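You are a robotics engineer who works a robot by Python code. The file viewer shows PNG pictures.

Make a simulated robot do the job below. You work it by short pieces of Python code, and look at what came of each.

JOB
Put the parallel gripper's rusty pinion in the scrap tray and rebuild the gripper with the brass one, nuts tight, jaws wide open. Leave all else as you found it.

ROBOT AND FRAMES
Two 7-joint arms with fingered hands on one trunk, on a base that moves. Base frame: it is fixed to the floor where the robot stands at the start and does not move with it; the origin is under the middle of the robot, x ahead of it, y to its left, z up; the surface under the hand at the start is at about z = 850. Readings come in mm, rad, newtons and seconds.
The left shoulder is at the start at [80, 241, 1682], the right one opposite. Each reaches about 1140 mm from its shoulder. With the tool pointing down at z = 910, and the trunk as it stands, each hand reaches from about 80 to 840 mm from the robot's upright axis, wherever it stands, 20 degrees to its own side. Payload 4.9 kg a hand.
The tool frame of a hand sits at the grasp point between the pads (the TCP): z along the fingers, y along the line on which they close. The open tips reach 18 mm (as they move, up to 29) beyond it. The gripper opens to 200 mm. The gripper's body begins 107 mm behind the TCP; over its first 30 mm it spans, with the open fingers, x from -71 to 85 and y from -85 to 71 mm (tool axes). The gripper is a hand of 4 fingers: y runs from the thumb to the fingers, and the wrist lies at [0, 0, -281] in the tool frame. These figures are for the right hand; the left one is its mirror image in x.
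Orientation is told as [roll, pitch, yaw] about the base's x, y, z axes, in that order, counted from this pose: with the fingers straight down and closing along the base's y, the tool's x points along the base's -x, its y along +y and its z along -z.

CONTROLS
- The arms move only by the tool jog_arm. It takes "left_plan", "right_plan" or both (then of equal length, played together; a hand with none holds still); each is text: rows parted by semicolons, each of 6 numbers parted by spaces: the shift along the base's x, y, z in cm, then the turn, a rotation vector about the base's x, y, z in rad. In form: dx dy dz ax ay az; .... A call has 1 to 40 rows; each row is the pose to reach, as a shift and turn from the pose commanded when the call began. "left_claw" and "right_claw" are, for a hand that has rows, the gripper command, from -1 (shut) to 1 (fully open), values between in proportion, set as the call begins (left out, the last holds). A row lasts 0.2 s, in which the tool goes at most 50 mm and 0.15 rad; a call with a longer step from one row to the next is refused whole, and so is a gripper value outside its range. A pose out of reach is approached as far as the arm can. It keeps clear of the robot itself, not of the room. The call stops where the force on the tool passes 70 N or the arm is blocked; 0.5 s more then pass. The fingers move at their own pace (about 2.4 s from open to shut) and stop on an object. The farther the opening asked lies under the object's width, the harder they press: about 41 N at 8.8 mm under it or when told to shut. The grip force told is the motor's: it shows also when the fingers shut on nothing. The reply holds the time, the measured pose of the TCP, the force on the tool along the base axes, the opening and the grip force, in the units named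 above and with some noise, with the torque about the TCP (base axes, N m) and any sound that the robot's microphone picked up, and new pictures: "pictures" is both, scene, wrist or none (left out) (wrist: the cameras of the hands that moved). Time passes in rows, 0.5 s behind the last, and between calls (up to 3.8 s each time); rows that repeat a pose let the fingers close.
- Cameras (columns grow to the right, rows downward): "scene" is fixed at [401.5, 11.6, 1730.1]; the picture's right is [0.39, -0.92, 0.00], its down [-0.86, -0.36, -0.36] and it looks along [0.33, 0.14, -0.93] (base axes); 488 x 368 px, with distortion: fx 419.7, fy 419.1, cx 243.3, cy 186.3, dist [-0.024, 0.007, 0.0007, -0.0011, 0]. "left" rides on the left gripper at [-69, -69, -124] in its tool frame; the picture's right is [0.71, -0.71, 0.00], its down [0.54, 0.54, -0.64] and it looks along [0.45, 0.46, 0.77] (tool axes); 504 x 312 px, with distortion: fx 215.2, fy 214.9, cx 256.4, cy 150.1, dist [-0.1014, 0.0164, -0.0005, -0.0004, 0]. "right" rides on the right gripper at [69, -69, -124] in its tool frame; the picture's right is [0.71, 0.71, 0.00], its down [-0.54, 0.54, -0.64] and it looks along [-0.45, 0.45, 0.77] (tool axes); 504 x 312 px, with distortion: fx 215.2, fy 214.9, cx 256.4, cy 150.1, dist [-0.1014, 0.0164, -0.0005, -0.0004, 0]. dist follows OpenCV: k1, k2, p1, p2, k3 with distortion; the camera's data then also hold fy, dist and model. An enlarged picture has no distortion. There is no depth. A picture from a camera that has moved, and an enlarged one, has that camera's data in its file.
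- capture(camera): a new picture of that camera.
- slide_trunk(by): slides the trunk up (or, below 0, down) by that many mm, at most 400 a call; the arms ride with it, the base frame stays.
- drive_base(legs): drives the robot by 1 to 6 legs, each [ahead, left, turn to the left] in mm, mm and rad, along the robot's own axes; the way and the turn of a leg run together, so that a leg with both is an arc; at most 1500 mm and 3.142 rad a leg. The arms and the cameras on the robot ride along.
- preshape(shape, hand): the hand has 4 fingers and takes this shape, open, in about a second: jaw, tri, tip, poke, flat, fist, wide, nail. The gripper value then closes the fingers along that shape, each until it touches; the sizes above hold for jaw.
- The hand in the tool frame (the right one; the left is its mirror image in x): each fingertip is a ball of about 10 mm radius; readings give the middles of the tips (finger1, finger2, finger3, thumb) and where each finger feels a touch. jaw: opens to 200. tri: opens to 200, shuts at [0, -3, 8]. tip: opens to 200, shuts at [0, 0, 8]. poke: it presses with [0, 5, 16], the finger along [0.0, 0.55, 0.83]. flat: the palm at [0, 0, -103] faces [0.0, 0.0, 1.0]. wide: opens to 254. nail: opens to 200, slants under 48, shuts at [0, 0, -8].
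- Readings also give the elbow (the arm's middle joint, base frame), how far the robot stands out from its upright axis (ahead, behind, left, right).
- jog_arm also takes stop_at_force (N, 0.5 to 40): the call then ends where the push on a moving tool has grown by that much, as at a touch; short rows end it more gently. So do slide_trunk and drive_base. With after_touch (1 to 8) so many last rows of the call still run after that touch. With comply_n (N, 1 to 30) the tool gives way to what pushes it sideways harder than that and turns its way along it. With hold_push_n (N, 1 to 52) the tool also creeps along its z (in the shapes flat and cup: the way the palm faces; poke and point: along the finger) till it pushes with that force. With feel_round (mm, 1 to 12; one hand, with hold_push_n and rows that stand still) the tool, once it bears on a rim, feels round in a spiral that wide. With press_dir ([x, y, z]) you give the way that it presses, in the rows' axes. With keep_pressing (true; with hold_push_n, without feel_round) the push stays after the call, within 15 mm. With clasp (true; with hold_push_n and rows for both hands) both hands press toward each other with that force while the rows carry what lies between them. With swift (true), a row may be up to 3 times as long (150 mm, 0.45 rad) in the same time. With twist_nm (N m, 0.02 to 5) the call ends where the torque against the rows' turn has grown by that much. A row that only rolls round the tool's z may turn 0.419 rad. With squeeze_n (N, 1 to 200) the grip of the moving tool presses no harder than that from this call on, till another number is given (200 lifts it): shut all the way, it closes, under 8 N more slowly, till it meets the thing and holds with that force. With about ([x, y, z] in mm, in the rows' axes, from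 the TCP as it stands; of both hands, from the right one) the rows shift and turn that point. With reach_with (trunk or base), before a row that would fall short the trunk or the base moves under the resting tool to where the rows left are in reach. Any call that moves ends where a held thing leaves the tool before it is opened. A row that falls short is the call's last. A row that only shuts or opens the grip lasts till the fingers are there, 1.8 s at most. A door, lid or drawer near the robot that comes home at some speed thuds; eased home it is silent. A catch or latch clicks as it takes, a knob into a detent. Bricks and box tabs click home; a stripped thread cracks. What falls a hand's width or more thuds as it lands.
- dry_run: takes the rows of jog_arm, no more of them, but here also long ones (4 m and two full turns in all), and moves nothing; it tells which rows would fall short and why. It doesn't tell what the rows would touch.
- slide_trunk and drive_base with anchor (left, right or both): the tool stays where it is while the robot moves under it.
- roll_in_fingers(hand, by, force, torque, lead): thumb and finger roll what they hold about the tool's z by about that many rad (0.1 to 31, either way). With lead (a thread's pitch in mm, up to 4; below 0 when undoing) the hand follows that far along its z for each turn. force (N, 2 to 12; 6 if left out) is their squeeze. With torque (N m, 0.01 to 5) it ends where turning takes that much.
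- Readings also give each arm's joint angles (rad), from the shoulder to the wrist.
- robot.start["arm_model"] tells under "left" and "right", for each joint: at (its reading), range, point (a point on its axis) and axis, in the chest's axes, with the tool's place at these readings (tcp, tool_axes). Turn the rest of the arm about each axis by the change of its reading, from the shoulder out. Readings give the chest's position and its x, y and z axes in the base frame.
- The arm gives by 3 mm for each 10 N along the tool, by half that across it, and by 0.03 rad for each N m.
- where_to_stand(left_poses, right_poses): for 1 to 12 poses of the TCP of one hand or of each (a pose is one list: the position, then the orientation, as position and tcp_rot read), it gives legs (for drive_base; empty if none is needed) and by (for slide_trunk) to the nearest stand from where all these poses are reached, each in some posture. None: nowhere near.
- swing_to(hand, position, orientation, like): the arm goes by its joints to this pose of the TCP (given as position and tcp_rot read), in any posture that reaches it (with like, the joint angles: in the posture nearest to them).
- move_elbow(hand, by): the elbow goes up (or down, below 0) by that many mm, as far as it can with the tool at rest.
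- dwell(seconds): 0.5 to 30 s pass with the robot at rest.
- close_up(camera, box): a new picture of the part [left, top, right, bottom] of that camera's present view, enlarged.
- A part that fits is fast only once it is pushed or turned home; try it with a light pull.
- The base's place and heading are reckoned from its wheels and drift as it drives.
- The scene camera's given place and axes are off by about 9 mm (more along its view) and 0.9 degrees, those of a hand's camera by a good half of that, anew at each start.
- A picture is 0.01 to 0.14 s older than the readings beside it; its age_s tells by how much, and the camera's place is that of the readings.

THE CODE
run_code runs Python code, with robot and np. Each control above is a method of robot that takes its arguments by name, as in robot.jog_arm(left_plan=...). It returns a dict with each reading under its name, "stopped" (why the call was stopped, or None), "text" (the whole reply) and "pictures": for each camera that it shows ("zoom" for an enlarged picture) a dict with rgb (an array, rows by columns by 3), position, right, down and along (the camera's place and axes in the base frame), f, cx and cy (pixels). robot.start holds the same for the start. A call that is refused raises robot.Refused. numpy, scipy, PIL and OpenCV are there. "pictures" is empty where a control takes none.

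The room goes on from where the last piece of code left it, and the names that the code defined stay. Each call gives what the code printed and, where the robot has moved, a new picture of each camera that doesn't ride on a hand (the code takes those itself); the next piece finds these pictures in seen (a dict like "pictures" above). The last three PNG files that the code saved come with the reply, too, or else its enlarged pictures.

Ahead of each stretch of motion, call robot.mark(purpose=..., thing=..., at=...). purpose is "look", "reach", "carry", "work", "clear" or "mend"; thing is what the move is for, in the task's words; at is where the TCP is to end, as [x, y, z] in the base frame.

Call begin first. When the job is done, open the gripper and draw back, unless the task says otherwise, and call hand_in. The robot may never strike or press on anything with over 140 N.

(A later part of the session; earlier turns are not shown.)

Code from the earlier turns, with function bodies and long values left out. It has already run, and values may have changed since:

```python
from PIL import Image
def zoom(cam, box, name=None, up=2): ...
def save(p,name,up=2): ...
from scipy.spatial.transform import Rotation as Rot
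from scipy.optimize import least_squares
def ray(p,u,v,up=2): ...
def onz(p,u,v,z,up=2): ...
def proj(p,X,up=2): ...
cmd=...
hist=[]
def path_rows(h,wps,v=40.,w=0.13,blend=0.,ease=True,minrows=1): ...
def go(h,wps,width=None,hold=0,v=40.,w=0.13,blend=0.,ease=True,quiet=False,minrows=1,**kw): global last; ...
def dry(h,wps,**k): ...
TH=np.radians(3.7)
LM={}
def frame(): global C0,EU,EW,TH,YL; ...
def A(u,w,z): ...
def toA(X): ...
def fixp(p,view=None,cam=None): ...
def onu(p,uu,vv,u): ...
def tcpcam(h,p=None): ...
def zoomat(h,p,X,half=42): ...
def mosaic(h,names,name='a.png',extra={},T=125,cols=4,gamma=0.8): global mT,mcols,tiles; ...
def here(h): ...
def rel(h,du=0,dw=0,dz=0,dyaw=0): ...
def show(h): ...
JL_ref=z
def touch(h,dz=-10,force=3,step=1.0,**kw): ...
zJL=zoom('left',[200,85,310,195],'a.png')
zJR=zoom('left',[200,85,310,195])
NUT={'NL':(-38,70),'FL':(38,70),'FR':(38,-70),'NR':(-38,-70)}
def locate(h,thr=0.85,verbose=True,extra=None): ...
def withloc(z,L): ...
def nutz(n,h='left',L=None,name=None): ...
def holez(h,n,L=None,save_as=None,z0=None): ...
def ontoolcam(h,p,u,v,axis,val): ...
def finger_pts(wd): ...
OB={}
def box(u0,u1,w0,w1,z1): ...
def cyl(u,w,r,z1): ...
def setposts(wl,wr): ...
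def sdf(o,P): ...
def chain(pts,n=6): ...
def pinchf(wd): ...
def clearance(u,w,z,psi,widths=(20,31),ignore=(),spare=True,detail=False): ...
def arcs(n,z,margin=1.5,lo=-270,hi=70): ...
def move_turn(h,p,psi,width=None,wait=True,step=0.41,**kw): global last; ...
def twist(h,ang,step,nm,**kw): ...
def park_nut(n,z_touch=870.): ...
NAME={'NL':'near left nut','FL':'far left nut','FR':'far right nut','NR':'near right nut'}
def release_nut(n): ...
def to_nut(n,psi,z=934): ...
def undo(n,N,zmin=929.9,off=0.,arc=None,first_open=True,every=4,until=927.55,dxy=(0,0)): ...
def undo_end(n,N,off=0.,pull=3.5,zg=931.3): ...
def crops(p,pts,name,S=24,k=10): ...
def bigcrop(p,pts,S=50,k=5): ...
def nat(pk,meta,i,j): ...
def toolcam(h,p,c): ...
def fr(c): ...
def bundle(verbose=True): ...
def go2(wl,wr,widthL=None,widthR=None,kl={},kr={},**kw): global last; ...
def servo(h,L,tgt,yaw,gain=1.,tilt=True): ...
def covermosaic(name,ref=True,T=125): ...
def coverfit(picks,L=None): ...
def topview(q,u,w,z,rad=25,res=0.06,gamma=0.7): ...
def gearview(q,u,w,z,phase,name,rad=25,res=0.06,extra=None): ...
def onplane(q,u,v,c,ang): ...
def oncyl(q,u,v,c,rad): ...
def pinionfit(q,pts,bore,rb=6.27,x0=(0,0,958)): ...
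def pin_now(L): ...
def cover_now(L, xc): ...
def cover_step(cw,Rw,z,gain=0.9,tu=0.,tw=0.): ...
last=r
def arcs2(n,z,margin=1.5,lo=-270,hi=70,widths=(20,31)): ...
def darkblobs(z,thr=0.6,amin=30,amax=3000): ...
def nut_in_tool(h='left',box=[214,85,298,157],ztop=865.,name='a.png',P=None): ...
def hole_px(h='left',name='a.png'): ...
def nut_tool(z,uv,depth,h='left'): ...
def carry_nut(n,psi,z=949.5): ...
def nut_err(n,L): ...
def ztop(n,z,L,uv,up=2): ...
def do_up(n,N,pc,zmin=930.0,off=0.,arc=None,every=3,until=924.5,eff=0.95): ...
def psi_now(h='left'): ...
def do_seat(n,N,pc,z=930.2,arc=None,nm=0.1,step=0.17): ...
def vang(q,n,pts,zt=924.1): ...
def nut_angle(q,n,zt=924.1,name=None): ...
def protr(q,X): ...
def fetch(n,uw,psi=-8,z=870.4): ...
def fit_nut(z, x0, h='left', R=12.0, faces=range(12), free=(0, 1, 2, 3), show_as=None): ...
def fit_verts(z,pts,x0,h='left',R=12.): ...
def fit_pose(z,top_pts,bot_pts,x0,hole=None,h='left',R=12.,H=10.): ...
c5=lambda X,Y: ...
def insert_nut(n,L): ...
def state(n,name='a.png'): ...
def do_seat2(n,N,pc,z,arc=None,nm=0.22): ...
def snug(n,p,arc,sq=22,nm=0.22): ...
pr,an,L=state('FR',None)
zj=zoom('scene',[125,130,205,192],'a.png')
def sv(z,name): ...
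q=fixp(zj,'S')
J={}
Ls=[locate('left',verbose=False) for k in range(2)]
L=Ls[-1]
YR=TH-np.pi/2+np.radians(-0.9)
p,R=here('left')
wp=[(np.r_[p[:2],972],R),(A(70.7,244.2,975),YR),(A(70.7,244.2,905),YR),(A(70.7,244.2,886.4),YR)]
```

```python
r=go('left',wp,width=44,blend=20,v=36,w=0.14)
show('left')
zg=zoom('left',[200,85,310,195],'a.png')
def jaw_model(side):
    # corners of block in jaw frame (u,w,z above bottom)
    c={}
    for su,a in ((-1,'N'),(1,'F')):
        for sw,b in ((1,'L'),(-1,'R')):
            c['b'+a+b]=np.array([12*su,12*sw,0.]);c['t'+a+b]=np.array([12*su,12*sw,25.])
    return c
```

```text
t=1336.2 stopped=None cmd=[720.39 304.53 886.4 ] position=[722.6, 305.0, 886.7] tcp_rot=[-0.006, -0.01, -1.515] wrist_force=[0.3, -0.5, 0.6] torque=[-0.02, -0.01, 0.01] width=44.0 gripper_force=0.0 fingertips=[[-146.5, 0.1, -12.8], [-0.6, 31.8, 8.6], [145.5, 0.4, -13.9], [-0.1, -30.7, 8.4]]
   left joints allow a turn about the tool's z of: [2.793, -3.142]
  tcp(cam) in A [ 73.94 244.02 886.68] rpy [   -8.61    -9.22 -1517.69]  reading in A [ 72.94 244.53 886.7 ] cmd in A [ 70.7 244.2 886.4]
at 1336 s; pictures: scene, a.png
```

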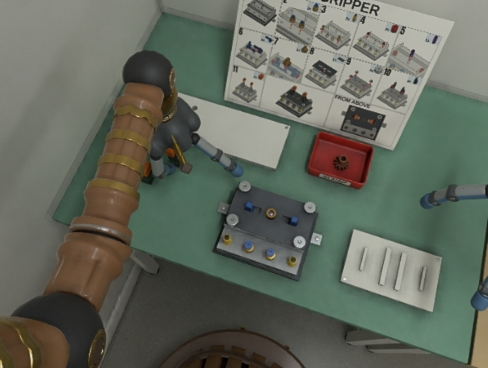

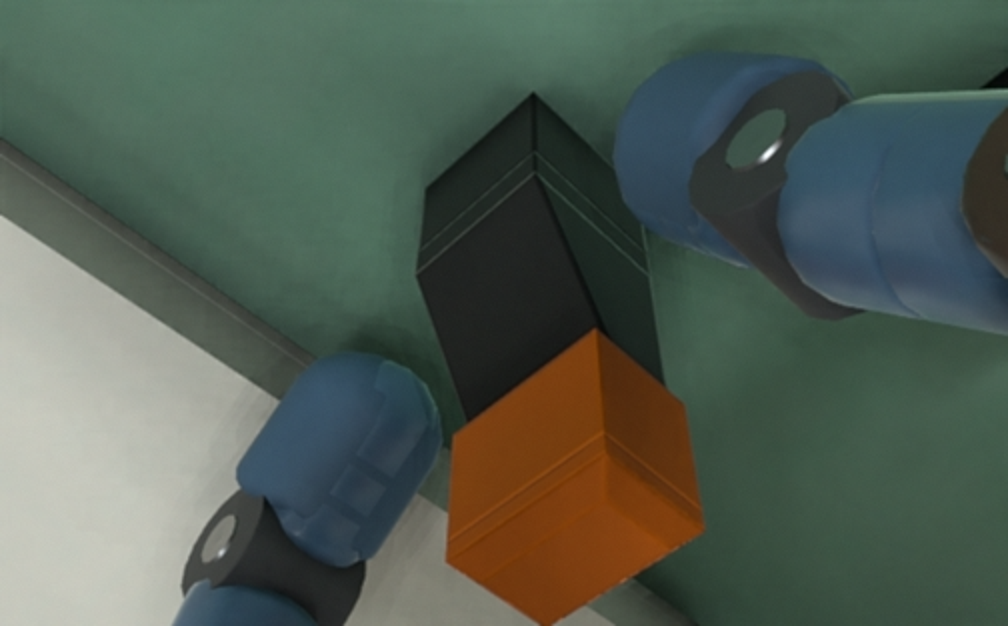

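```python
def fit_jaw(z,pts,model,x0,h='left',prior=None,q=None):
    # pose of the jaw in the upright hand frame: x=(pos of bottom centre, rotvec deg (tilt x, tilt y), yaw deg)
    qq=fixp(z,cam=h);T,RT=tcpcam(h,z);M=RT.as_matrix();names=list(pts)
    def pose(x): return x[:3],Rot.from_rotvec(np.radians([x[3],x[4],0]))*Rot.from_euler('z',np.radians(x[5]))
    def f(x):
        p,R=pose(x);out=[proj(qq,M@(R.apply(model[n])+p)+T)-np.array(pts[n],float) for n in names]
        if prior is not None: out.append((x-prior[0])/prior[1])
        return np.concatenate(out)
    s=least_squares(f,x0);return s.x,np.round(s.fun,1),pose(s.x)
JM=jaw_model('R')
pts=dict(bNR=(534,93),tNR=(536,175),bFR=(426,189),tFR=(416,274),tNL=(650,273))
T,RT=tcpcam('left',zg)
tilt=np.degrees((RT.inv()*Rot.from_euler('z',RT.as_euler('xyz')[2])).as_rotvec());print(tilt)
x,res,(pj,Rj)=fit_jaw(zg,pts,JM,[0,0,-35,0,0,90],prior=(np.array([0,0,851.2-T[2],tilt[0],tilt[1],90]),np.array([9,9,.5,.2,.2,9])))
print(x,res,toA(T+RT.apply(pj)))
# pad corners in the jaw's frame from this view
q=fixp(zg,cam='left');Pj=T+RT.apply(pj);RJ=RT*Rj
def injaw(q,uv,axis,val):
    o,d=ray(q,*uv);o=RJ.inv().apply(o-Pj);d=RJ.inv().apply(d);return o+d*(val-o[axis])/d[axis]
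for k,uv in dict(pNR=(596,328),pNL=(685,401),uNL=(704,531),uNR=(605,456),lNR=(604,432)).items(): print(k,injaw(q,uv,0,-12),injaw(q,uv,0,-12.5))
for k,uv in dict(pFR=(453,435),uFR=(447,563)).items(): print(k,injaw(q,uv,0,12),injaw(q,uv,0,12.5))
q=fixp(zj,'S')
for nm,pts_ in [('R',dict(blocktop=(657,402),padNR=(586,332),padNL=(502,304),upNR=(569,279),upNL=(483,251))),('L',dict(blocktop=(177,571),btR=(296,609),padNR=(278,563),padNL=(190,535),upNR=(256,515),upNL=(166,487)))]:
    for k,p in pts_.items():
        X=onu(q,*p,J[nm][0]-12);print(nm,k,np.round([X[1]-J[nm][1],X[2]-851.2],1))
```

```text
[0.49 0.53 0.  ]
[ -0.76  -2.26 -37.42   0.62   0.66  89.99] [-0.8 -2.9 -0.8 -2.3 -0.1 -0.8 -0.2  2.7  1.9  4.  -0.1 -0.3 -3.9  0.7  0.6 -0. ] [ 71.36 244.47 849.28]
pNR [-12.    -1.81  50.31] [-12.5   -2.44  51.38]
pNL [-12.    15.16  49.92] [-12.5   14.38  50.99]
uNL [-12.    14.54  73.24] [-12.5   13.77  74.1 ]
uNR [-12.    -2.16  73.52] [-12.5   -2.79  74.38]
lNR [-12.    -1.98  69.52] [-12.5   -2.61  70.41]
pFR [12.   -3.14 52.05] [12.5  -2.71 51.31]
uFR [12.   -2.87 73.93] [12.5  -2.44 73.34]
R blocktop [-12.   25.5]
R padNR [-1.5 48.7]
R padNL [14.9 49.2]
R upNR [-1.9 71. ]
R upNL [14.6 71.2]
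L blocktop [11.3 24.7]
L btR [-12.6  25.5]
L padNR [-14.3  48.7]
L padNL [ 3.  48.2]
L upNR [-15.2  71.3]
L upNL [ 2.1 70.4]
at 1336 s; pictures: none, as the robot has not moved
```

```python
best=None
for h1 in np.arange(24,28.1,0.25):
    M_={k:(v if k[0]=='b' else np.r_[v[:2],h1]) for k,v in JM.items()}
    x,res,(pj,Rj)=fit_jaw(zg,pts,M_,[0,0,-35,0,0,90],prior=(np.array([0,0,851.2-T[2],tilt[0],tilt[1],90]),np.array([9,9,.5,.2,.2,9])))
    c=(res**2).sum()
    if best is None or c<best[0]: best=(c,h1,x,res,M_,pj,Rj)
print(best[:4]);JM=best[4];pj,Rj=best[5:];Pj=T+RT.apply(pj);RJ=RT*Rj;print(toA(Pj),RJ.as_euler('xyz')-[0,0,TH])
RTm=Rot.from_euler('xyz',(RT.as_euler('xyz')+np.array(last['left_tcp_rot']))/2)
cmd['left']['p']=T.copy();cmd['left']['R']=RTm
tgt=Pj+0.8*EW;tgt[2]=T[2]
r=go('left',[(tgt,YR)],quiet=True);show('left')
r=go('left',[here('left')],width=0,squeeze_n=30)
zg2=zoom('left',[200,85,310,195],'a.png')
```

```text
(np.float64(31.799999999999997), np.float64(24.0), array([ -0.7 ,  -2.31, -36.78,   0.41,   0.47,  89.82]), array([-0.5, -1.2, -0.5, -3. , -0.4,  0.5, -0.2,  1.2,  1.5,  3.1, -0.1, -0.3, -2.6, -0.4, -0.3, -0. ]))
[ 71.32 244.41 849.91] [-0.    0.   -0.02]
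  tcp(cam) in A [ 70.75 245.48 886.69] rpy [    4.03     4.49 -1518.31]  reading in A [ 71.01 245.76 886.1 ] cmd in A [ 71.32 245.21 886.68]
t=1338.5 stopped=None cmd=[720.94 305.58 886.68] position=[720.9, 306.2, 886.0] tcp_rot=[0.005, 0.004, -1.519] wrist_force=[0.9, -0.3, 0.1] torque=[0.01, 0.01, 0.04] width=21.1 gripper_force=30.0 fingertips=[[-135.2, 0.0, -5.1], [-0.5, 19.3, 7.2], [132.3, 0.2, -2.7], [0.2, -17.0, 6.9]]
   left_mean force: [-0.2, -0.06, 0.32]
   left_touch: [-, [0.0, 12.5, 6.6], -, [-0.4, -9.8, 6.6]]
   left joints allow a turn about the tool's z of: [2.793, -3.142]
at 1339 s; pictures: scene, a.png
```

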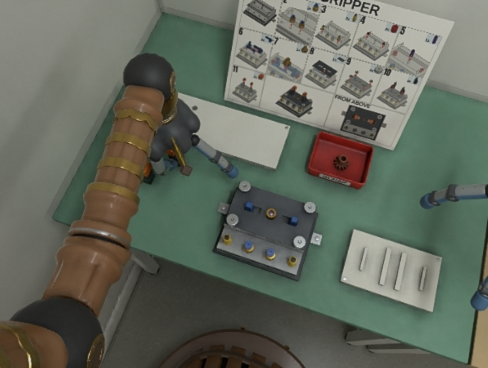

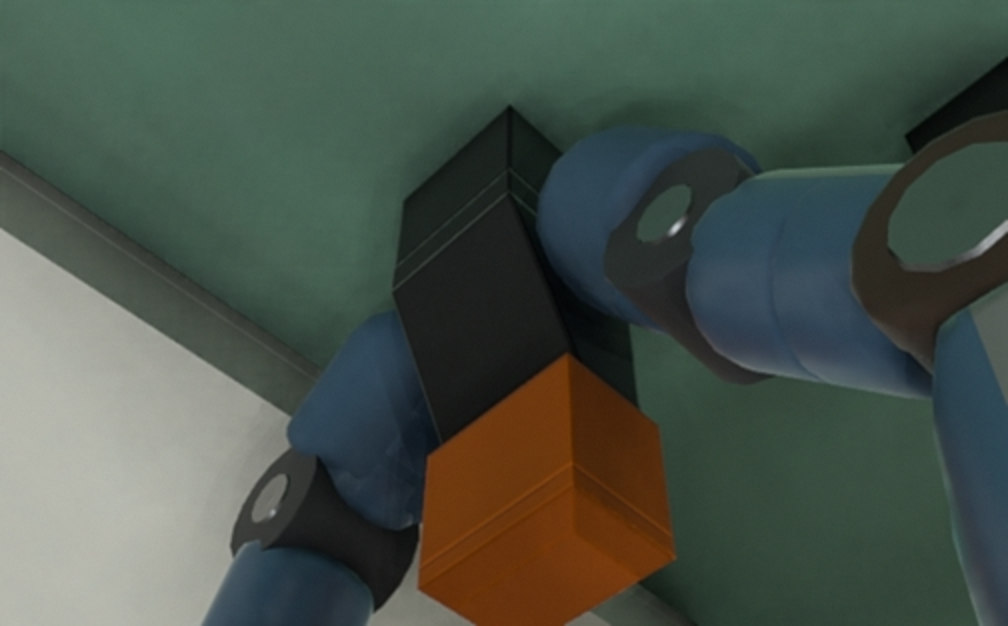

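```python
Tz=np.mean([tcpcam('left')[0][2],886.0,886.1,886.69]);print(Tz)
JM={k:np.r_[v[:2]*11.9/12,v[2]] for k,v in JM.items()}
pts=dict(bNR=(510,105),tNR=(510,192),bFR=(404,201),tFR=(393,291))
x,res,(pj,Rj)=fit_jaw(zg2,pts,JM,[0,0,-35,0,0,90],prior=(np.array([0,0,851.0-Tz,0.26,-0.23,90]),np.array([9,9,.15,.3,.3,1])));print(x,res)
robot.mark(purpose='carry', thing='right jaw', at=list(A(0,-47.8,952)))
Y=TH-np.pi/2+np.radians(90-x[5]);off=Rot.from_euler('z',Y).apply(pj)*[1,1,0]
p,R=here('left')
wp=[(np.r_[p[:2],992],R),(A(0,-47.8,992)-off,Y),(A(0,-47.8,977.5)-off,Y)]
r=go('left',wp,blend=12,v=32)
zh_=zoom('left',[200,85,310,195],'a.png')
L=locate('left')
p=robot.capture(camera='left')['pictures']['left'];save(p,'b.png')
```

```text
886.3384159712904
[  0.9    1.14 -35.33  -0.07  -0.45  89.7 ] [ 0.   1.   0.2 -1.4 -0.1  0.5 -0.1  0.   0.1  0.1  0.  -1.1 -0.7 -0.3]
t=1342.0 stopped=None cmd=[667.71   9.35 977.5 ] position=[667.3, 9.1, 977.2] tcp_rot=[0.0, 0.001, -1.504] wrist_force=[0.4, 0.2, -0.8] torque=[-0.02, -0.03, 0.02] width=21.0 gripper_force=29.9 fingertips=[[-115.3, -0.1, 6.3], [-0.5, 19.3, 7.2], [116.6, 0.1, 6.5], [0.2, -17.0, 6.9]]
   left_touch: [-, [-0.1, 13.2, 6.9], -, [0.1, -11.1, 7.5]]
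   left joints allow a turn about the tool's z of: [3.491, -2.443]
  loc [ -1.63 -47.49 978.12] rpy [   -1.91    -0.21 -1504.33] cmd [ -1.15 -46.91 977.5 ] {'blueR': 1.1, 'stepNL': 0.3, 'h4': 0.7, 'coverFR': 6.0}
at 1342 s; pictures: scene, a.png, b.png
```

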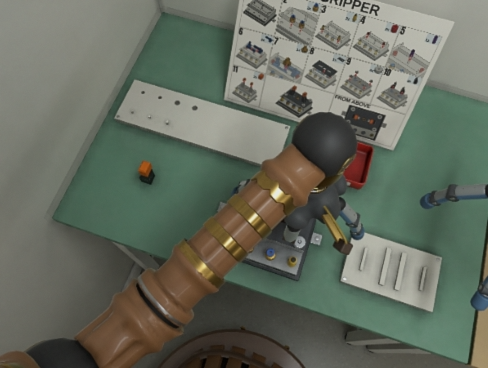

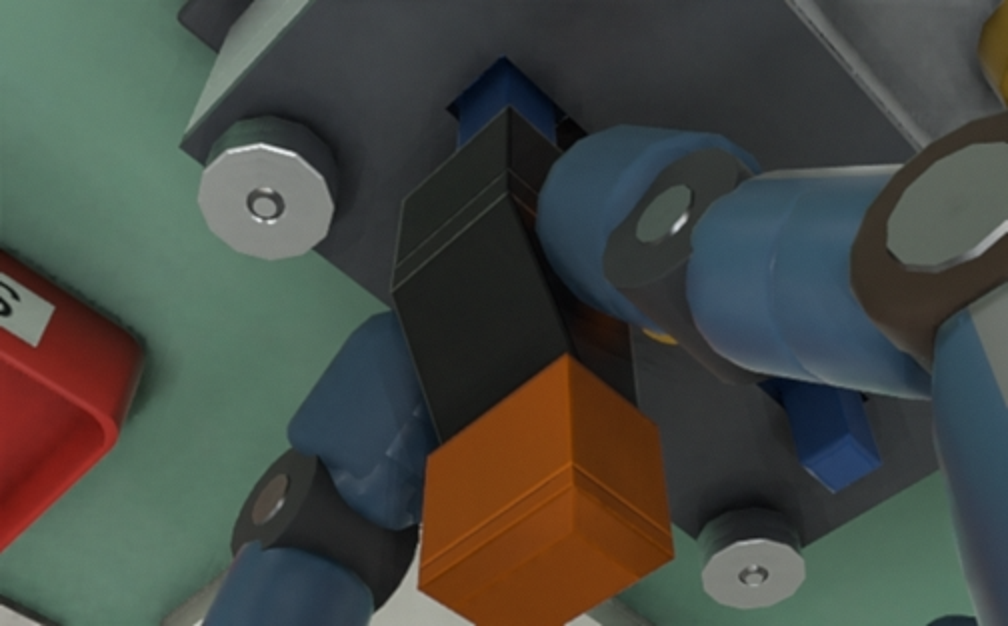

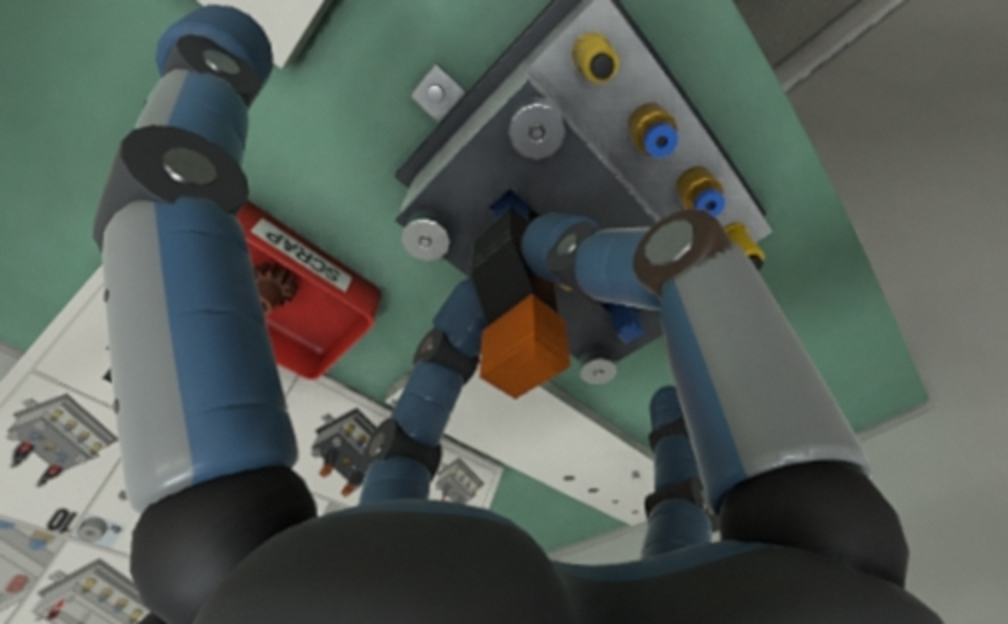

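```python
mosaic('left',['sFR','sNR','sFL','yelR','blueL','blueR','tabR','coverFR'],'a.png')
zpost=zoom('left',[236,85,276,125],'b.png')
```

```text
at 1342 s; pictures: a.png, b.png
```

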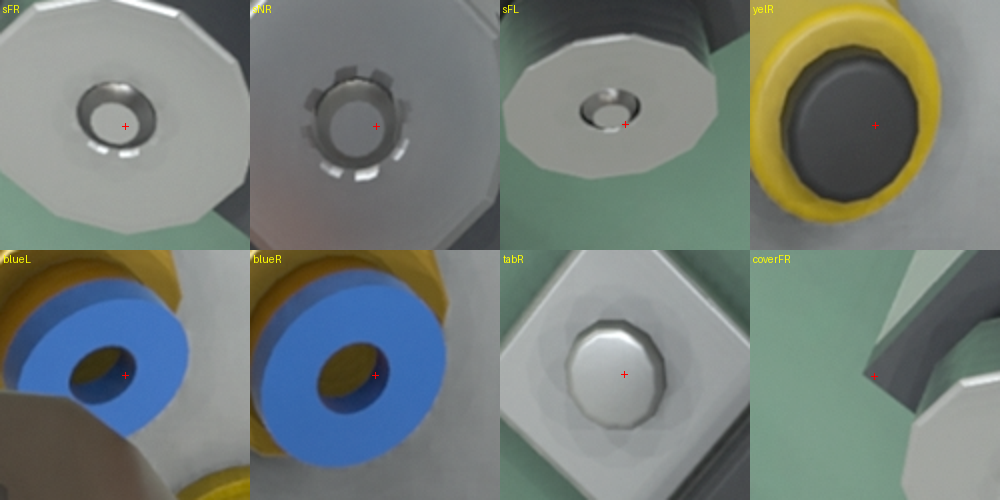

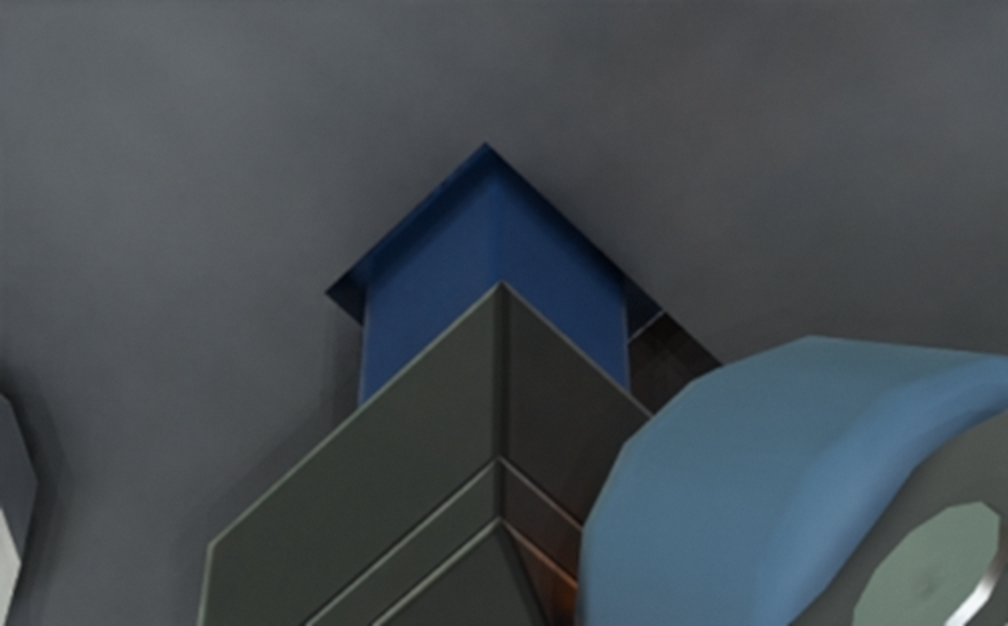

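```python
L=locate('left',extra=dict(sFR=(114,123),sNR=(357,128),sFL=(610,118),yelR=(855,128),blueL=(103,375),blueR=(353,378),tabR=(613,377),coverFR=(863,374)))
q=withloc(zpost,L)
for nm,uv,u,dw in [('FR',(365,300),6,6),('FR',(360,400),6,6),('NR',(494,230),-6,6),('NL',(626,300),-6,-6),('NL',(629,385),-6,-6)]:
    X=onu(q,*uv,u);print(nm,X,'post w',round(X[1]+dw,2))
print('slot corners',toA(onz(q,486,143,910.1)),toA(onz(q,325,292,910.1)))
q2=withloc(zh_,L)
print('left post top',[toA(onz(q2,*uv,935.5)) for uv in [(852,432),(880,462),(835,492),(803,460)]])
def jaw_now(L): 
    P=L['T']+L['RT'].apply(pj);R=L['RT']*Rj;return toA(P),np.degrees((Rot.from_euler('z',-TH)*R).as_rotvec())
print(jaw_now(L))
# jaw corners in the sharper picture
pts2=dict(bNR=(503,282),tNR=(499,520),bFR=(209,545))
Tq,RTq=tcpcam('left',zpost);qq=fixp(zpost,cam='left')
for n,uv in pts2.items(): print(n,proj(qq,Tq+RTq.apply(Rj.apply(JM[n])+pj))-np.array(uv))
```

```text
loc [ -1.71 -46.65 976.88] rpy [   -0.8      1.16 -1503.87] cmd [ -1.15 -46.91 977.5 ] {'blueR': 0.8, 'stepNL': 0.5, 'h4': 1.2, 'coverFR': 0.4, 'sFR': 0.6, 'sNR': 0.2, 'sFL': 0.5, 'yelR': 1.0, 'blueL': 0.8, 'tabR': 0.2}
FR [  6.   -53.72 910.68] post w -47.72
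FR [  6.   -53.54 923.56] post w -47.54
NR [ -6.   -53.77 917.81] post w -47.77
NL [ -6.   -41.66 910.55] post w -47.66
NL [ -6.   -41.83 921.98] post w -47.83
slot corners [ -7.14 -55.66 910.1 ] [  7.66 -55.77 910.1 ]
left post top [array([ -8.12,  38.12, 935.5 ]), array([ -7.39,  48.7 , 935.5 ]), array([  3.78,  49.4 , 935.5 ]), array([  3.01,  37.57, 935.5 ])]
(array([ -0.6 , -47.51, 941.54]), array([-0.38,  0.11, -0.21]))
bNR [1.   3.05]
tNR [ 5.61 -2.35]
bFR [3.34 2.58]
at 1342 s; pictures: 7205_zoom.png, 7206_zoom.png, 7207_zoom.png
```

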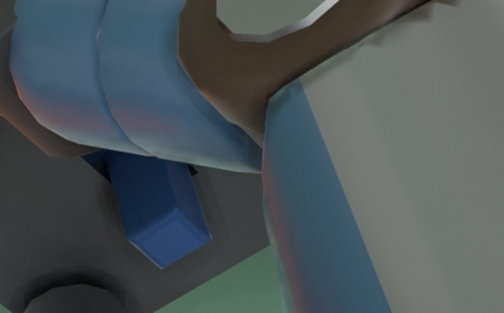

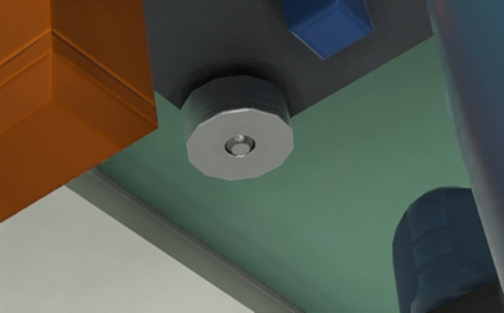

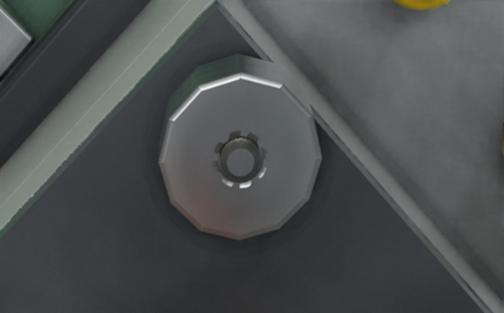

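```python
print({k:toA(LM[k]) for k in LM if k[0] in 'pj'})
pL=robot.capture(camera='left')['pictures']['left']
zl=zoomat('left',fixp(pL,cam='left'),A(0,48,928));sv(zl,'a.png')
ql=withloc(zl,L)
for zt in (930,932,935.5):
    print(zt,[np.round(proj(ql,A(su*6,48.2+sw*6,zt))) for su,sw in ((-1,-1),(-1,1),(1,1),(1,-1))])
```

```text
{'jLNL': array([-12.25,  58.66, 916.62]), 'jLNR': array([-11.55,  35.44, 913.14]), 'jRNL': array([ -9.44, -35.49, 906.18]), 'jRNR': array([-11.73, -59.03, 914.35]), 'pLFL': array([ 11.86,  48.52, 987.83]), 'pLFR': array([ 12.73,  32.19, 985.98]), 'pLNL': array([-12.29,  49.08, 986.68]), 'pLNR': array([-11.99,  32.2 , 984.45]), 'pRFL': array([ 11.09, -31.93, 989.66]), 'pRFR': array([ 11.84, -48.59, 987.94]), 'pRNL': array([-14.79, -31.55, 993.04]), 'pRNR': array([-13.48, -48.28, 989.53]), 'pbLNL': array([-12.78,  48.6 , 966.19]), 'pbLNR': array([-12.03,  32.48, 963.36]), 'pbRNL': array([-10.49, -32.23, 958.97]), 'pbRNR': array([-12.22, -48.94, 964.18])}
930 [array([498., 253.]), array([569., 317.]), array([467., 379.]), array([395., 317.])]
932 [array([502., 267.]), array([574., 332.]), array([471., 393.]), array([399., 331.])]
935.5 [array([510., 293.]), array([582., 357.]), array([478., 419.]), array([406., 357.])]
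at 1342 s; pictures: a.png
```

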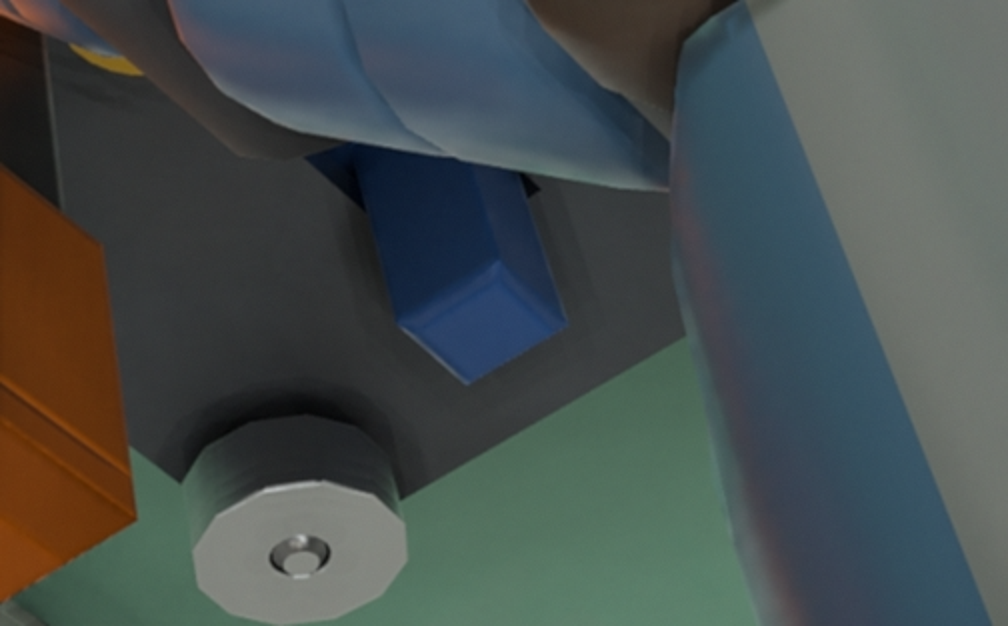

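```python
def jaw_step(L,w0,zb):
    P,rv=jaw_now(L);h='left'
    dR=Rot.from_rotvec(-Rot.from_euler('z',TH).apply(np.radians(rv)))
    Rn=dR*L['RT'];Tn=A(0,w0,zb)-Rn.apply(pj)
    return (cmd[h]['p']+Tn-L['T'],dR*cmd[h]['R'])
r=go('left',[jaw_step(L,-47.7,933.0)],v=4,quiet=True)
L=locate('left');print(jaw_now(L),r['left_wrist_force'])
zpost=zoom('left',[236,85,276,125],'b.png')
```

```text
loc [ -1.39 -47.67 967.7 ] rpy [    5.39     5.39 -1496.08] cmd [ -0.62 -47.34 968.96] {'blueR': 1.0, 'h1': 0.7, 'stepNL': 0.9, 'h4': 0.8, 'yelR': 1.3, 'coverFR': 0.6, 'tabR': 0.3, 'sFR': 0.5, 'sFL': 0.8, 'sNR': 0.6}
(array([ -0.05, -48.37, 932.37]), array([-0.14, -0.24,  0.24])) [-0.1, 0.3, -0.7]
at 1343 s; pictures: scene, b.png
```

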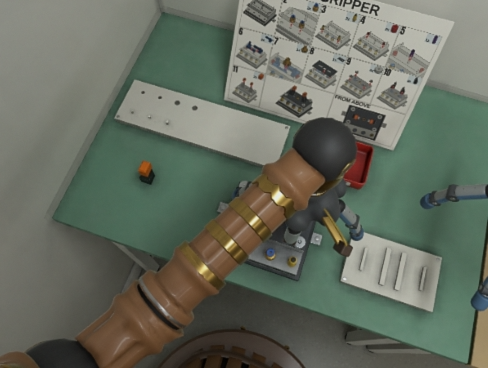

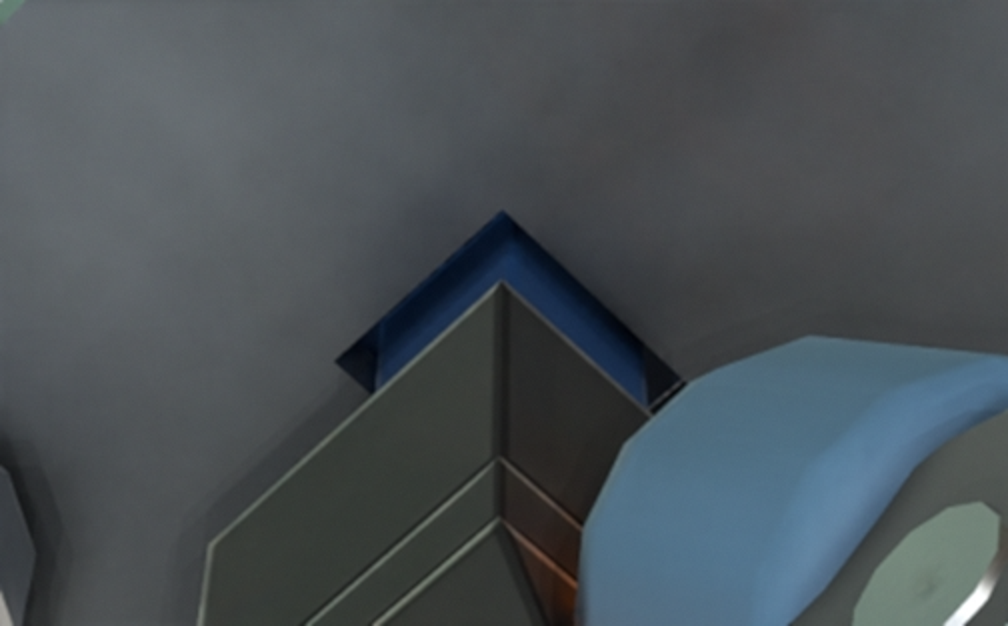

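```python
w1=rel('left',0,0.55,-0.3);w2=(w1[0]+[0,0,-23],w1[1])
r=go('left',[w1,w2],v=1.3,ease=False,stop_at_force=4)
L=locate('left');print(jaw_now(L))
if r['stopped']: cmd['left']['p'][2]=L['T'][2]
zh_=zoom('left',[200,85,310,195],'a.png')
```

```text
t=1347.7 stopped=stopped in row 19 (left hand): the force on the tool changed by as much as was asked; the commanded pose now lies on the row's line, as far along as the tool got cmd=[668.23   9.5  945.66] position=[669.0, 9.1, 947.9] tcp_rot=[0.006, 0.006, -1.496] wrist_force=[0.4, 1.0, -1.2] torque=[0.03, 0.0, -0.03] width=21.0 gripper_force=30.4 fingertips=[[-115.3, -0.1, 6.3], [1.2, 18.4, 5.9], [116.6, 0.1, 6.5], [-0.6, -18.3, 7.1]]
   left_touch: [-, [1.2, 12.8, 6.6], -, [-0.1, -10.8, 6.8]]
   left joints allow a turn about the tool's z of: [3.491, -2.443]
   heard: snap
   stopped in row 19 (left hand): the force on the tool changed by as much as was asked; the commanded pose now lies on the row's line, as far along as the tool got
  loc [ -0.17 -47.27 948.85] rpy [    5.16     5.35 -1496.06] cmd [ -0.62 -46.79 945.66] {'blueR': 0.8, 'h1': 0.8, 'blueL': 0.9, 'stepNL': 0.8, 'h4': 0.9, 'yelR': 1.2, 'coverFR': 1.0, 'tabR': 0.4, 'sFR': 0.4, 'sFL': 0.8, 'sNR': 0.1}
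(array([  1.16, -47.97, 913.52]), array([-0.14, -0.23,  0.24]))
at 1348 s; pictures: scene, a.png
```

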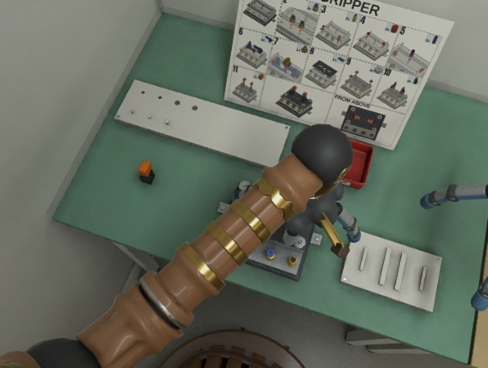

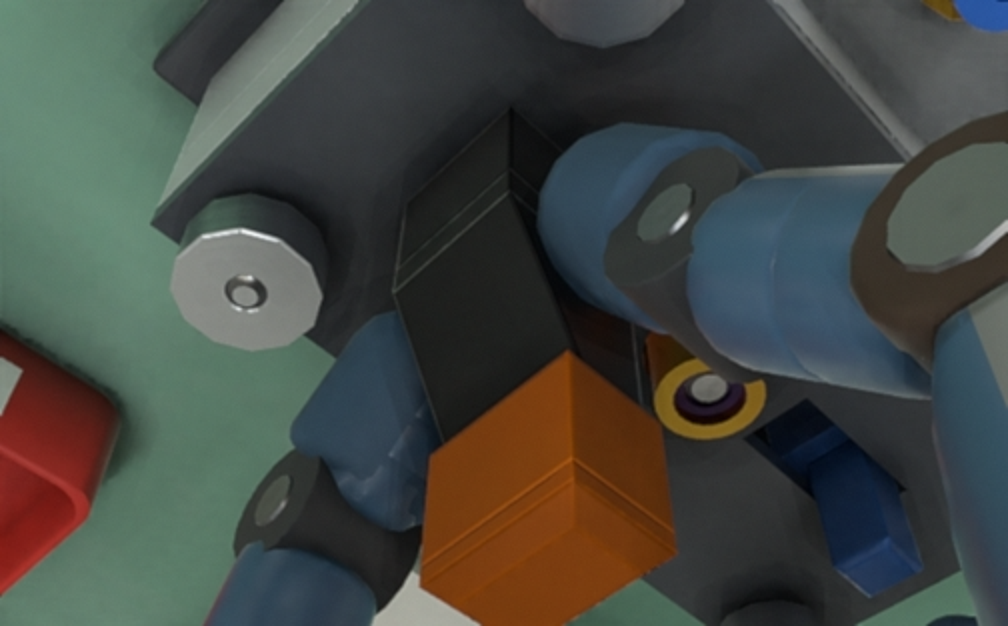

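```python
robot.mark(purpose='work', thing='right jaw', at=list(cmd['left']['p']))
def jaw_meas(L,pts,name='a.png',z=None):
    q=withloc(z,L)
    def f(x):
        R=Rot.from_rotvec(np.radians(x[3:]))
        return np.r_[np.concatenate([proj(q,A(*(R.apply(JM[n])+x[:3])))-np.array(uv) for n,uv in pts.items()]),x[0]/0.1,x[3:]/0.2]
    s=least_squares(f,[0,-47.7,913,0,0,0]);return s.x,np.round(s.fun,1)
print(jaw_meas(L,dict(bNR=(512,108),tNR=(510,191),bFR=(406,204),tFR=(395,290)),z=zh_))
z0=cmd['left']['p'][2]
r=touch('left',dz=-9,force=8,step=1.0)
L=locate('left');print(jaw_now(L))
z1=zoom('left',[200,85,310,195],'a.png')
```

```text
(array([  0.11, -48.4 , 915.51,   0.24,  -0.03,   0.23]), array([ 1. , -2.1,  2.2,  0.3, -0.5, -1.8, -1.8,  2.6,  1.1,  1.2, -0.2,  1.1]))
t=1349.5 stopped=stopped in row 6 (left hand): the force on the tool changed by as much as was asked; the commanded pose now lies on the row's line, as far along as the tool got cmd=[668.23   9.5  939.85] position=[668.6, 9.0, 947.4] tcp_rot=[0.006, 0.004, -1.496] wrist_force=[0.3, 1.7, 0.1] torque=[0.03, 0.03, -0.02] width=21.1 gripper_force=29.8 fingertips=[[-115.3, -0.1, 6.3], [1.2, 18.4, 5.9], [116.6, 0.1, 6.5], [-0.6, -18.3, 7.1]]
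   left_touch: [-, [1.0, 13.1, 6.6], -, [-0.3, -11.4, 6.7]]
   left joints allow a turn about the tool's z of: [3.491, -2.443]
   stopped in row 6 (left hand): the force on the tool changed by as much as was asked; the commanded pose now lies on the row's line, as far along as the tool got
  loc [ -0.54 -47.3  948.31] rpy [    5.76     5.06 -1496.22] cmd [ -0.62 -46.79 947.82] {'blueR': 1.0, 'h1': 0.5, 'blueL': 0.6, 'stepNL': 1.1, 'h4': 0.7, 'yelR': 1.0, 'coverFR': 1.1, 'tabR': 0.7, 'sFR': 0.6, 'sFL': 1.0, 'sNR': 0.3}
(array([  0.81, -48.01, 912.98]), array([-0.16, -0.26,  0.23]))
at 1349 s; pictures: scene, a.png
```

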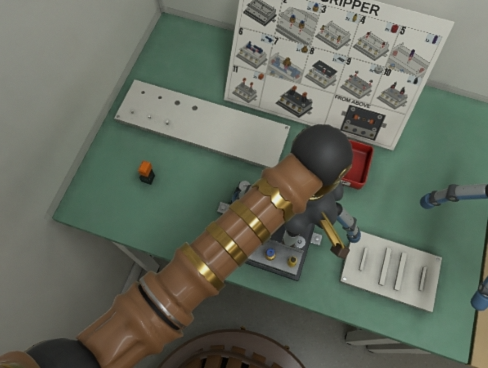

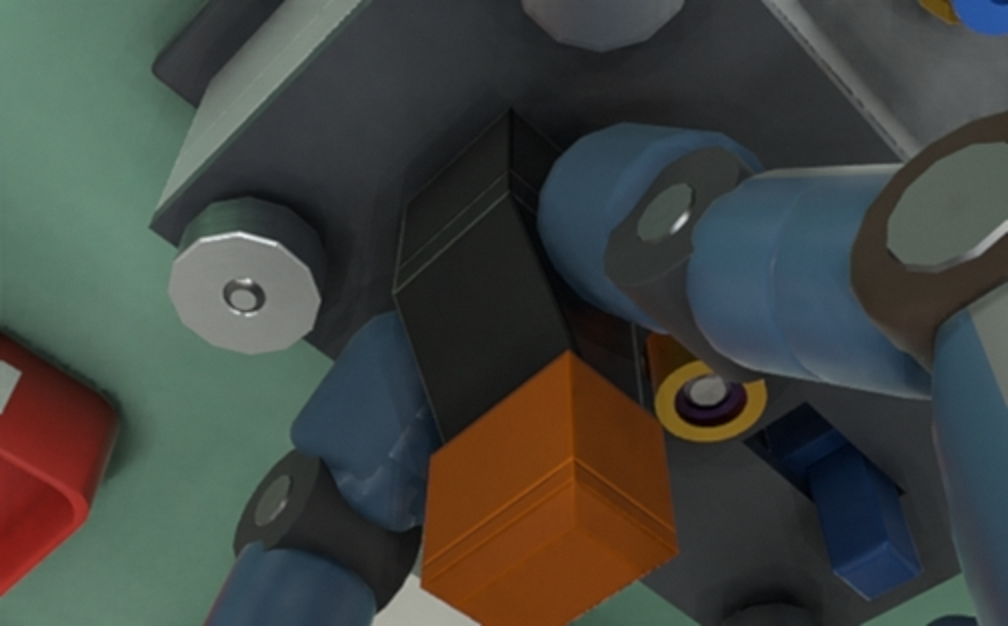

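```python
r=touch('left',dz=4.5,force=2.5,step=0.7)
L=locate('left');print(jaw_now(L))
z2=zoom('left',[200,85,310,195],'a.png')
```

```text
t=1351.1 stopped=stopped in row 6 (left hand): the force on the tool changed by as much as was asked; the commanded pose now lies on the row's line, as far along as the tool got cmd=[668.23   9.5  952.32] position=[667.0, 9.0, 949.0] tcp_rot=[0.006, 0.004, -1.496] wrist_force=[1.0, 1.9, -1.4] torque=[0.03, 0.03, 0.02] width=21.0 gripper_force=30.2 fingertips=[[-115.3, -0.1, 6.3], [-0.6, 18.6, 7.1], [116.6, 0.1, 6.5], [-0.6, -18.3, 7.1]]
   left_touch: [-, [-0.1, 13.4, 7.1], -, [0.1, -10.4, 7.1]]
   left joints allow a turn about the tool's z of: [3.491, -2.443]
   stopped in row 6 (left hand): the force on the tool changed by as much as was asked; the commanded pose now lies on the row's line, as far along as the tool got
  loc [ -1.08 -47.01 949.24] rpy [    4.9      5.33 -1496.11] cmd [ -0.62 -46.79 949.  ] {'blueR': 1.2, 'h1': 0.6, 'stepNL': 0.5, 'h4': 0.8, 'yelR': 1.0, 'coverFR': 0.9, 'tabR': 0.5, 'sFR': 0.5, 'sFL': 1.0, 'sNR': 0.3}
(array([  0.24, -47.71, 913.91]), array([-0.14, -0.21,  0.24]))
at 1351 s; pictures: scene, a.png
```

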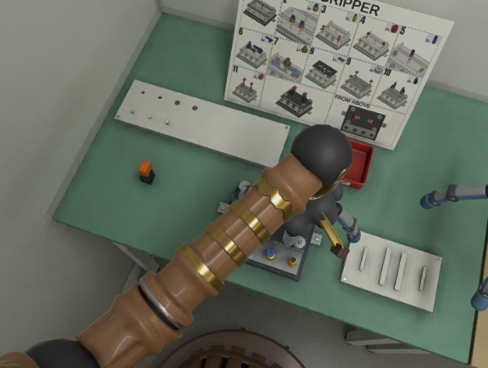

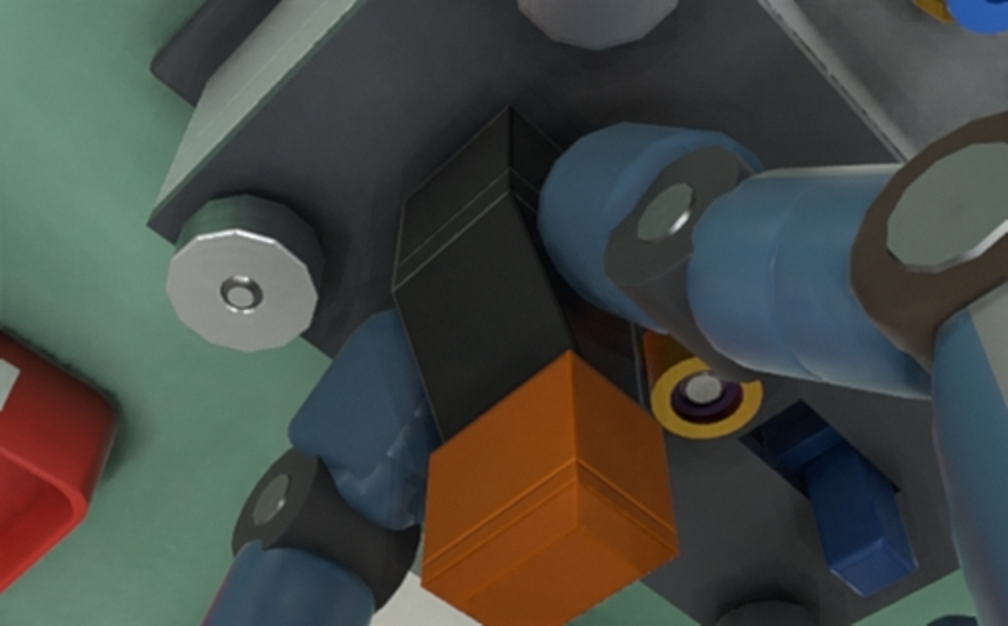

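```python
zb_=zoom('scene',[105,70,215,195],'a.png')
print({k:toA(LM[k]) for k in ['h1','h2','h3','h4','bFL','bNL','bNR','bFR','bscrewL','bscrewR','brass']})
q=fixp(zb_,'S')
for X in [A(155.4,290.9,866),A(127.4,290.9,866),A(143,290.9,866)]: print(np.round(proj(q,X)))
```

```text
{'h1': array([210.08, 389.74, 865.83]), 'h2': array([210.02, 344.7 , 865.83]), 'h3': array([209.94, 299.71, 865.82]), 'h4': array([209.96, 254.8 , 865.83]), 'bFL': array([237.65, 424.63, 865.85]), 'bNL': array([121.92, 424.6 , 865.86]), 'bNR': array([122.17,  25.05, 865.81]), 'bFR': array([238.19,  25.18, 865.83]), 'bscrewL': array([129.17, 418.06, 866.31]), 'bscrewR': array([230.77,  31.88, 866.82]), 'brass': array([179.57,  57.91, 898.15])}
[559. 314.]
[532. 373.]
[547. 340.]
at 1351 s; pictures: a.png
```

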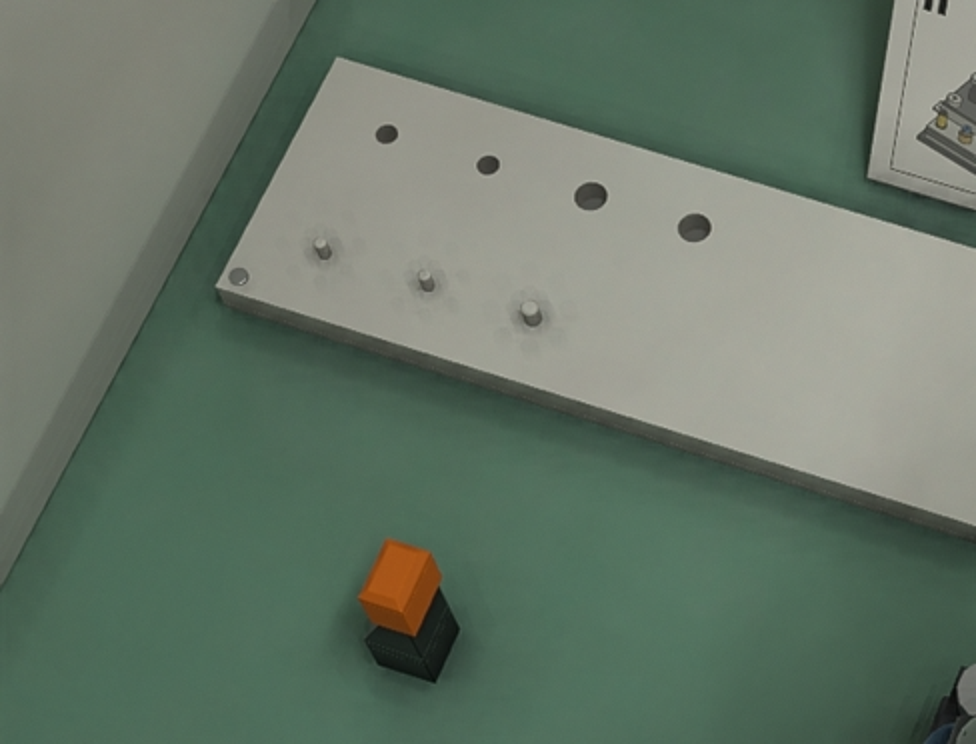

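```python
robot.mark(purpose='clear', thing='right jaw', at=list(A(0,-47,1015)))
r=go('left',[here('left')],width=44,quiet=True);print(r['left_wrist_force'],r['left_width'],r['stopped'])
L=locate('left');zr=zoom('left',[200,85,310,195],'b.png')
cmd['left']['p']=L['T'].copy();cmd['left']['R']=L['RT']
robot.mark(purpose='reach', thing='left jaw', at=list(A(10.8,285.4,918.5)))
p,R=here('left');YJ=TH-np.pi/2+np.radians(0.2)
wp=[(np.r_[p[:2],1022],R),(A(5,120,1022),YJ),(A(10.8,285.4,975),YJ),(A(10.8,285.4,918.5),YJ)]
sm=path_rows('left',wp,36,0.13,12.,True,1);print(np.round([toA(s[0]) for s in sm]))
```

```text
[-0.3, -0.4, 1.0] 42.5 None
  loc [ -1.16 -47.3  949.67] rpy [    5.82     4.91 -1496.25] cmd [ -0.62 -46.79 949.  ] {'blueR': 1.2, 'h1': 0.4, 'h4': 0.6, 'yelR': 0.9, 'coverFR': 1.1, 'tabR': 0.6, 'sFR': 0.5, 'sFL': 1.1, 'sNR': 0.4}
[[  -1.  -47.  961.]
 [  -1.  -47.  985.]
 [  -1.  -44. 1020.]
 [   0.   -9. 1022.]
 [   2.   27. 1022.]
 [   3.   62. 1022.]
 [   4.   97. 1022.]
 [   5.  132. 1018.]
 [   7.  166. 1009.]
 [   8.  200.  999.]
 [   9.  235.  989.]
 [  10.  269.  980.]
 [  11.  285.  954.]
 [  11.  285.  930.]
 [  11.  285.  918.]]
at 1353 s; pictures: scene, b.png
```

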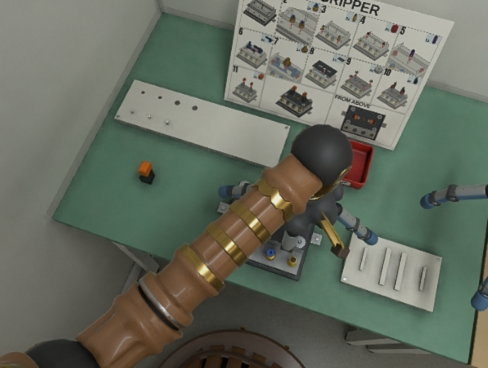

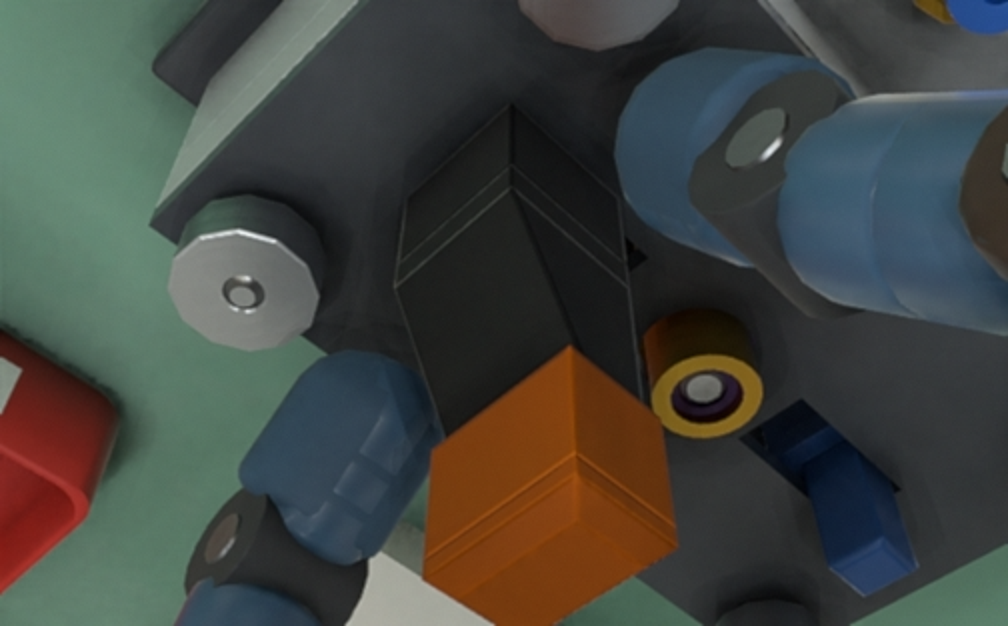

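```python
r=go('left',wp,blend=12,v=36)
show('left')
zg=zoom('left',[205,65,305,165],'a.png')
```

```text
t=1356.2 stopped=None cmd=[657.93 341.72 918.5 ] position=[658.7, 342.2, 919.2] tcp_rot=[-0.002, 0.003, -1.501] wrist_force=[0.7, -0.6, 0.2] torque=[0.02, -0.03, 0.02] width=42.2 gripper_force=0.0 fingertips=[[-143.8, -0.1, -10.3], [0.0, 31.5, 8.4], [143.8, -0.3, -10.6], [-0.2, -31.3, 8.1]]
   left joints allow a turn about the tool's z of: [2.618, -3.316]
  tcp(cam) in A [  9.78 285.71 918.58] rpy [   -1.07     3.69 -1501.38]  reading in A [ 11.6  285.82 919.2 ] cmd in A [ 10.8 285.4 918.5]
at 1356 s; pictures: scene, a.png
```

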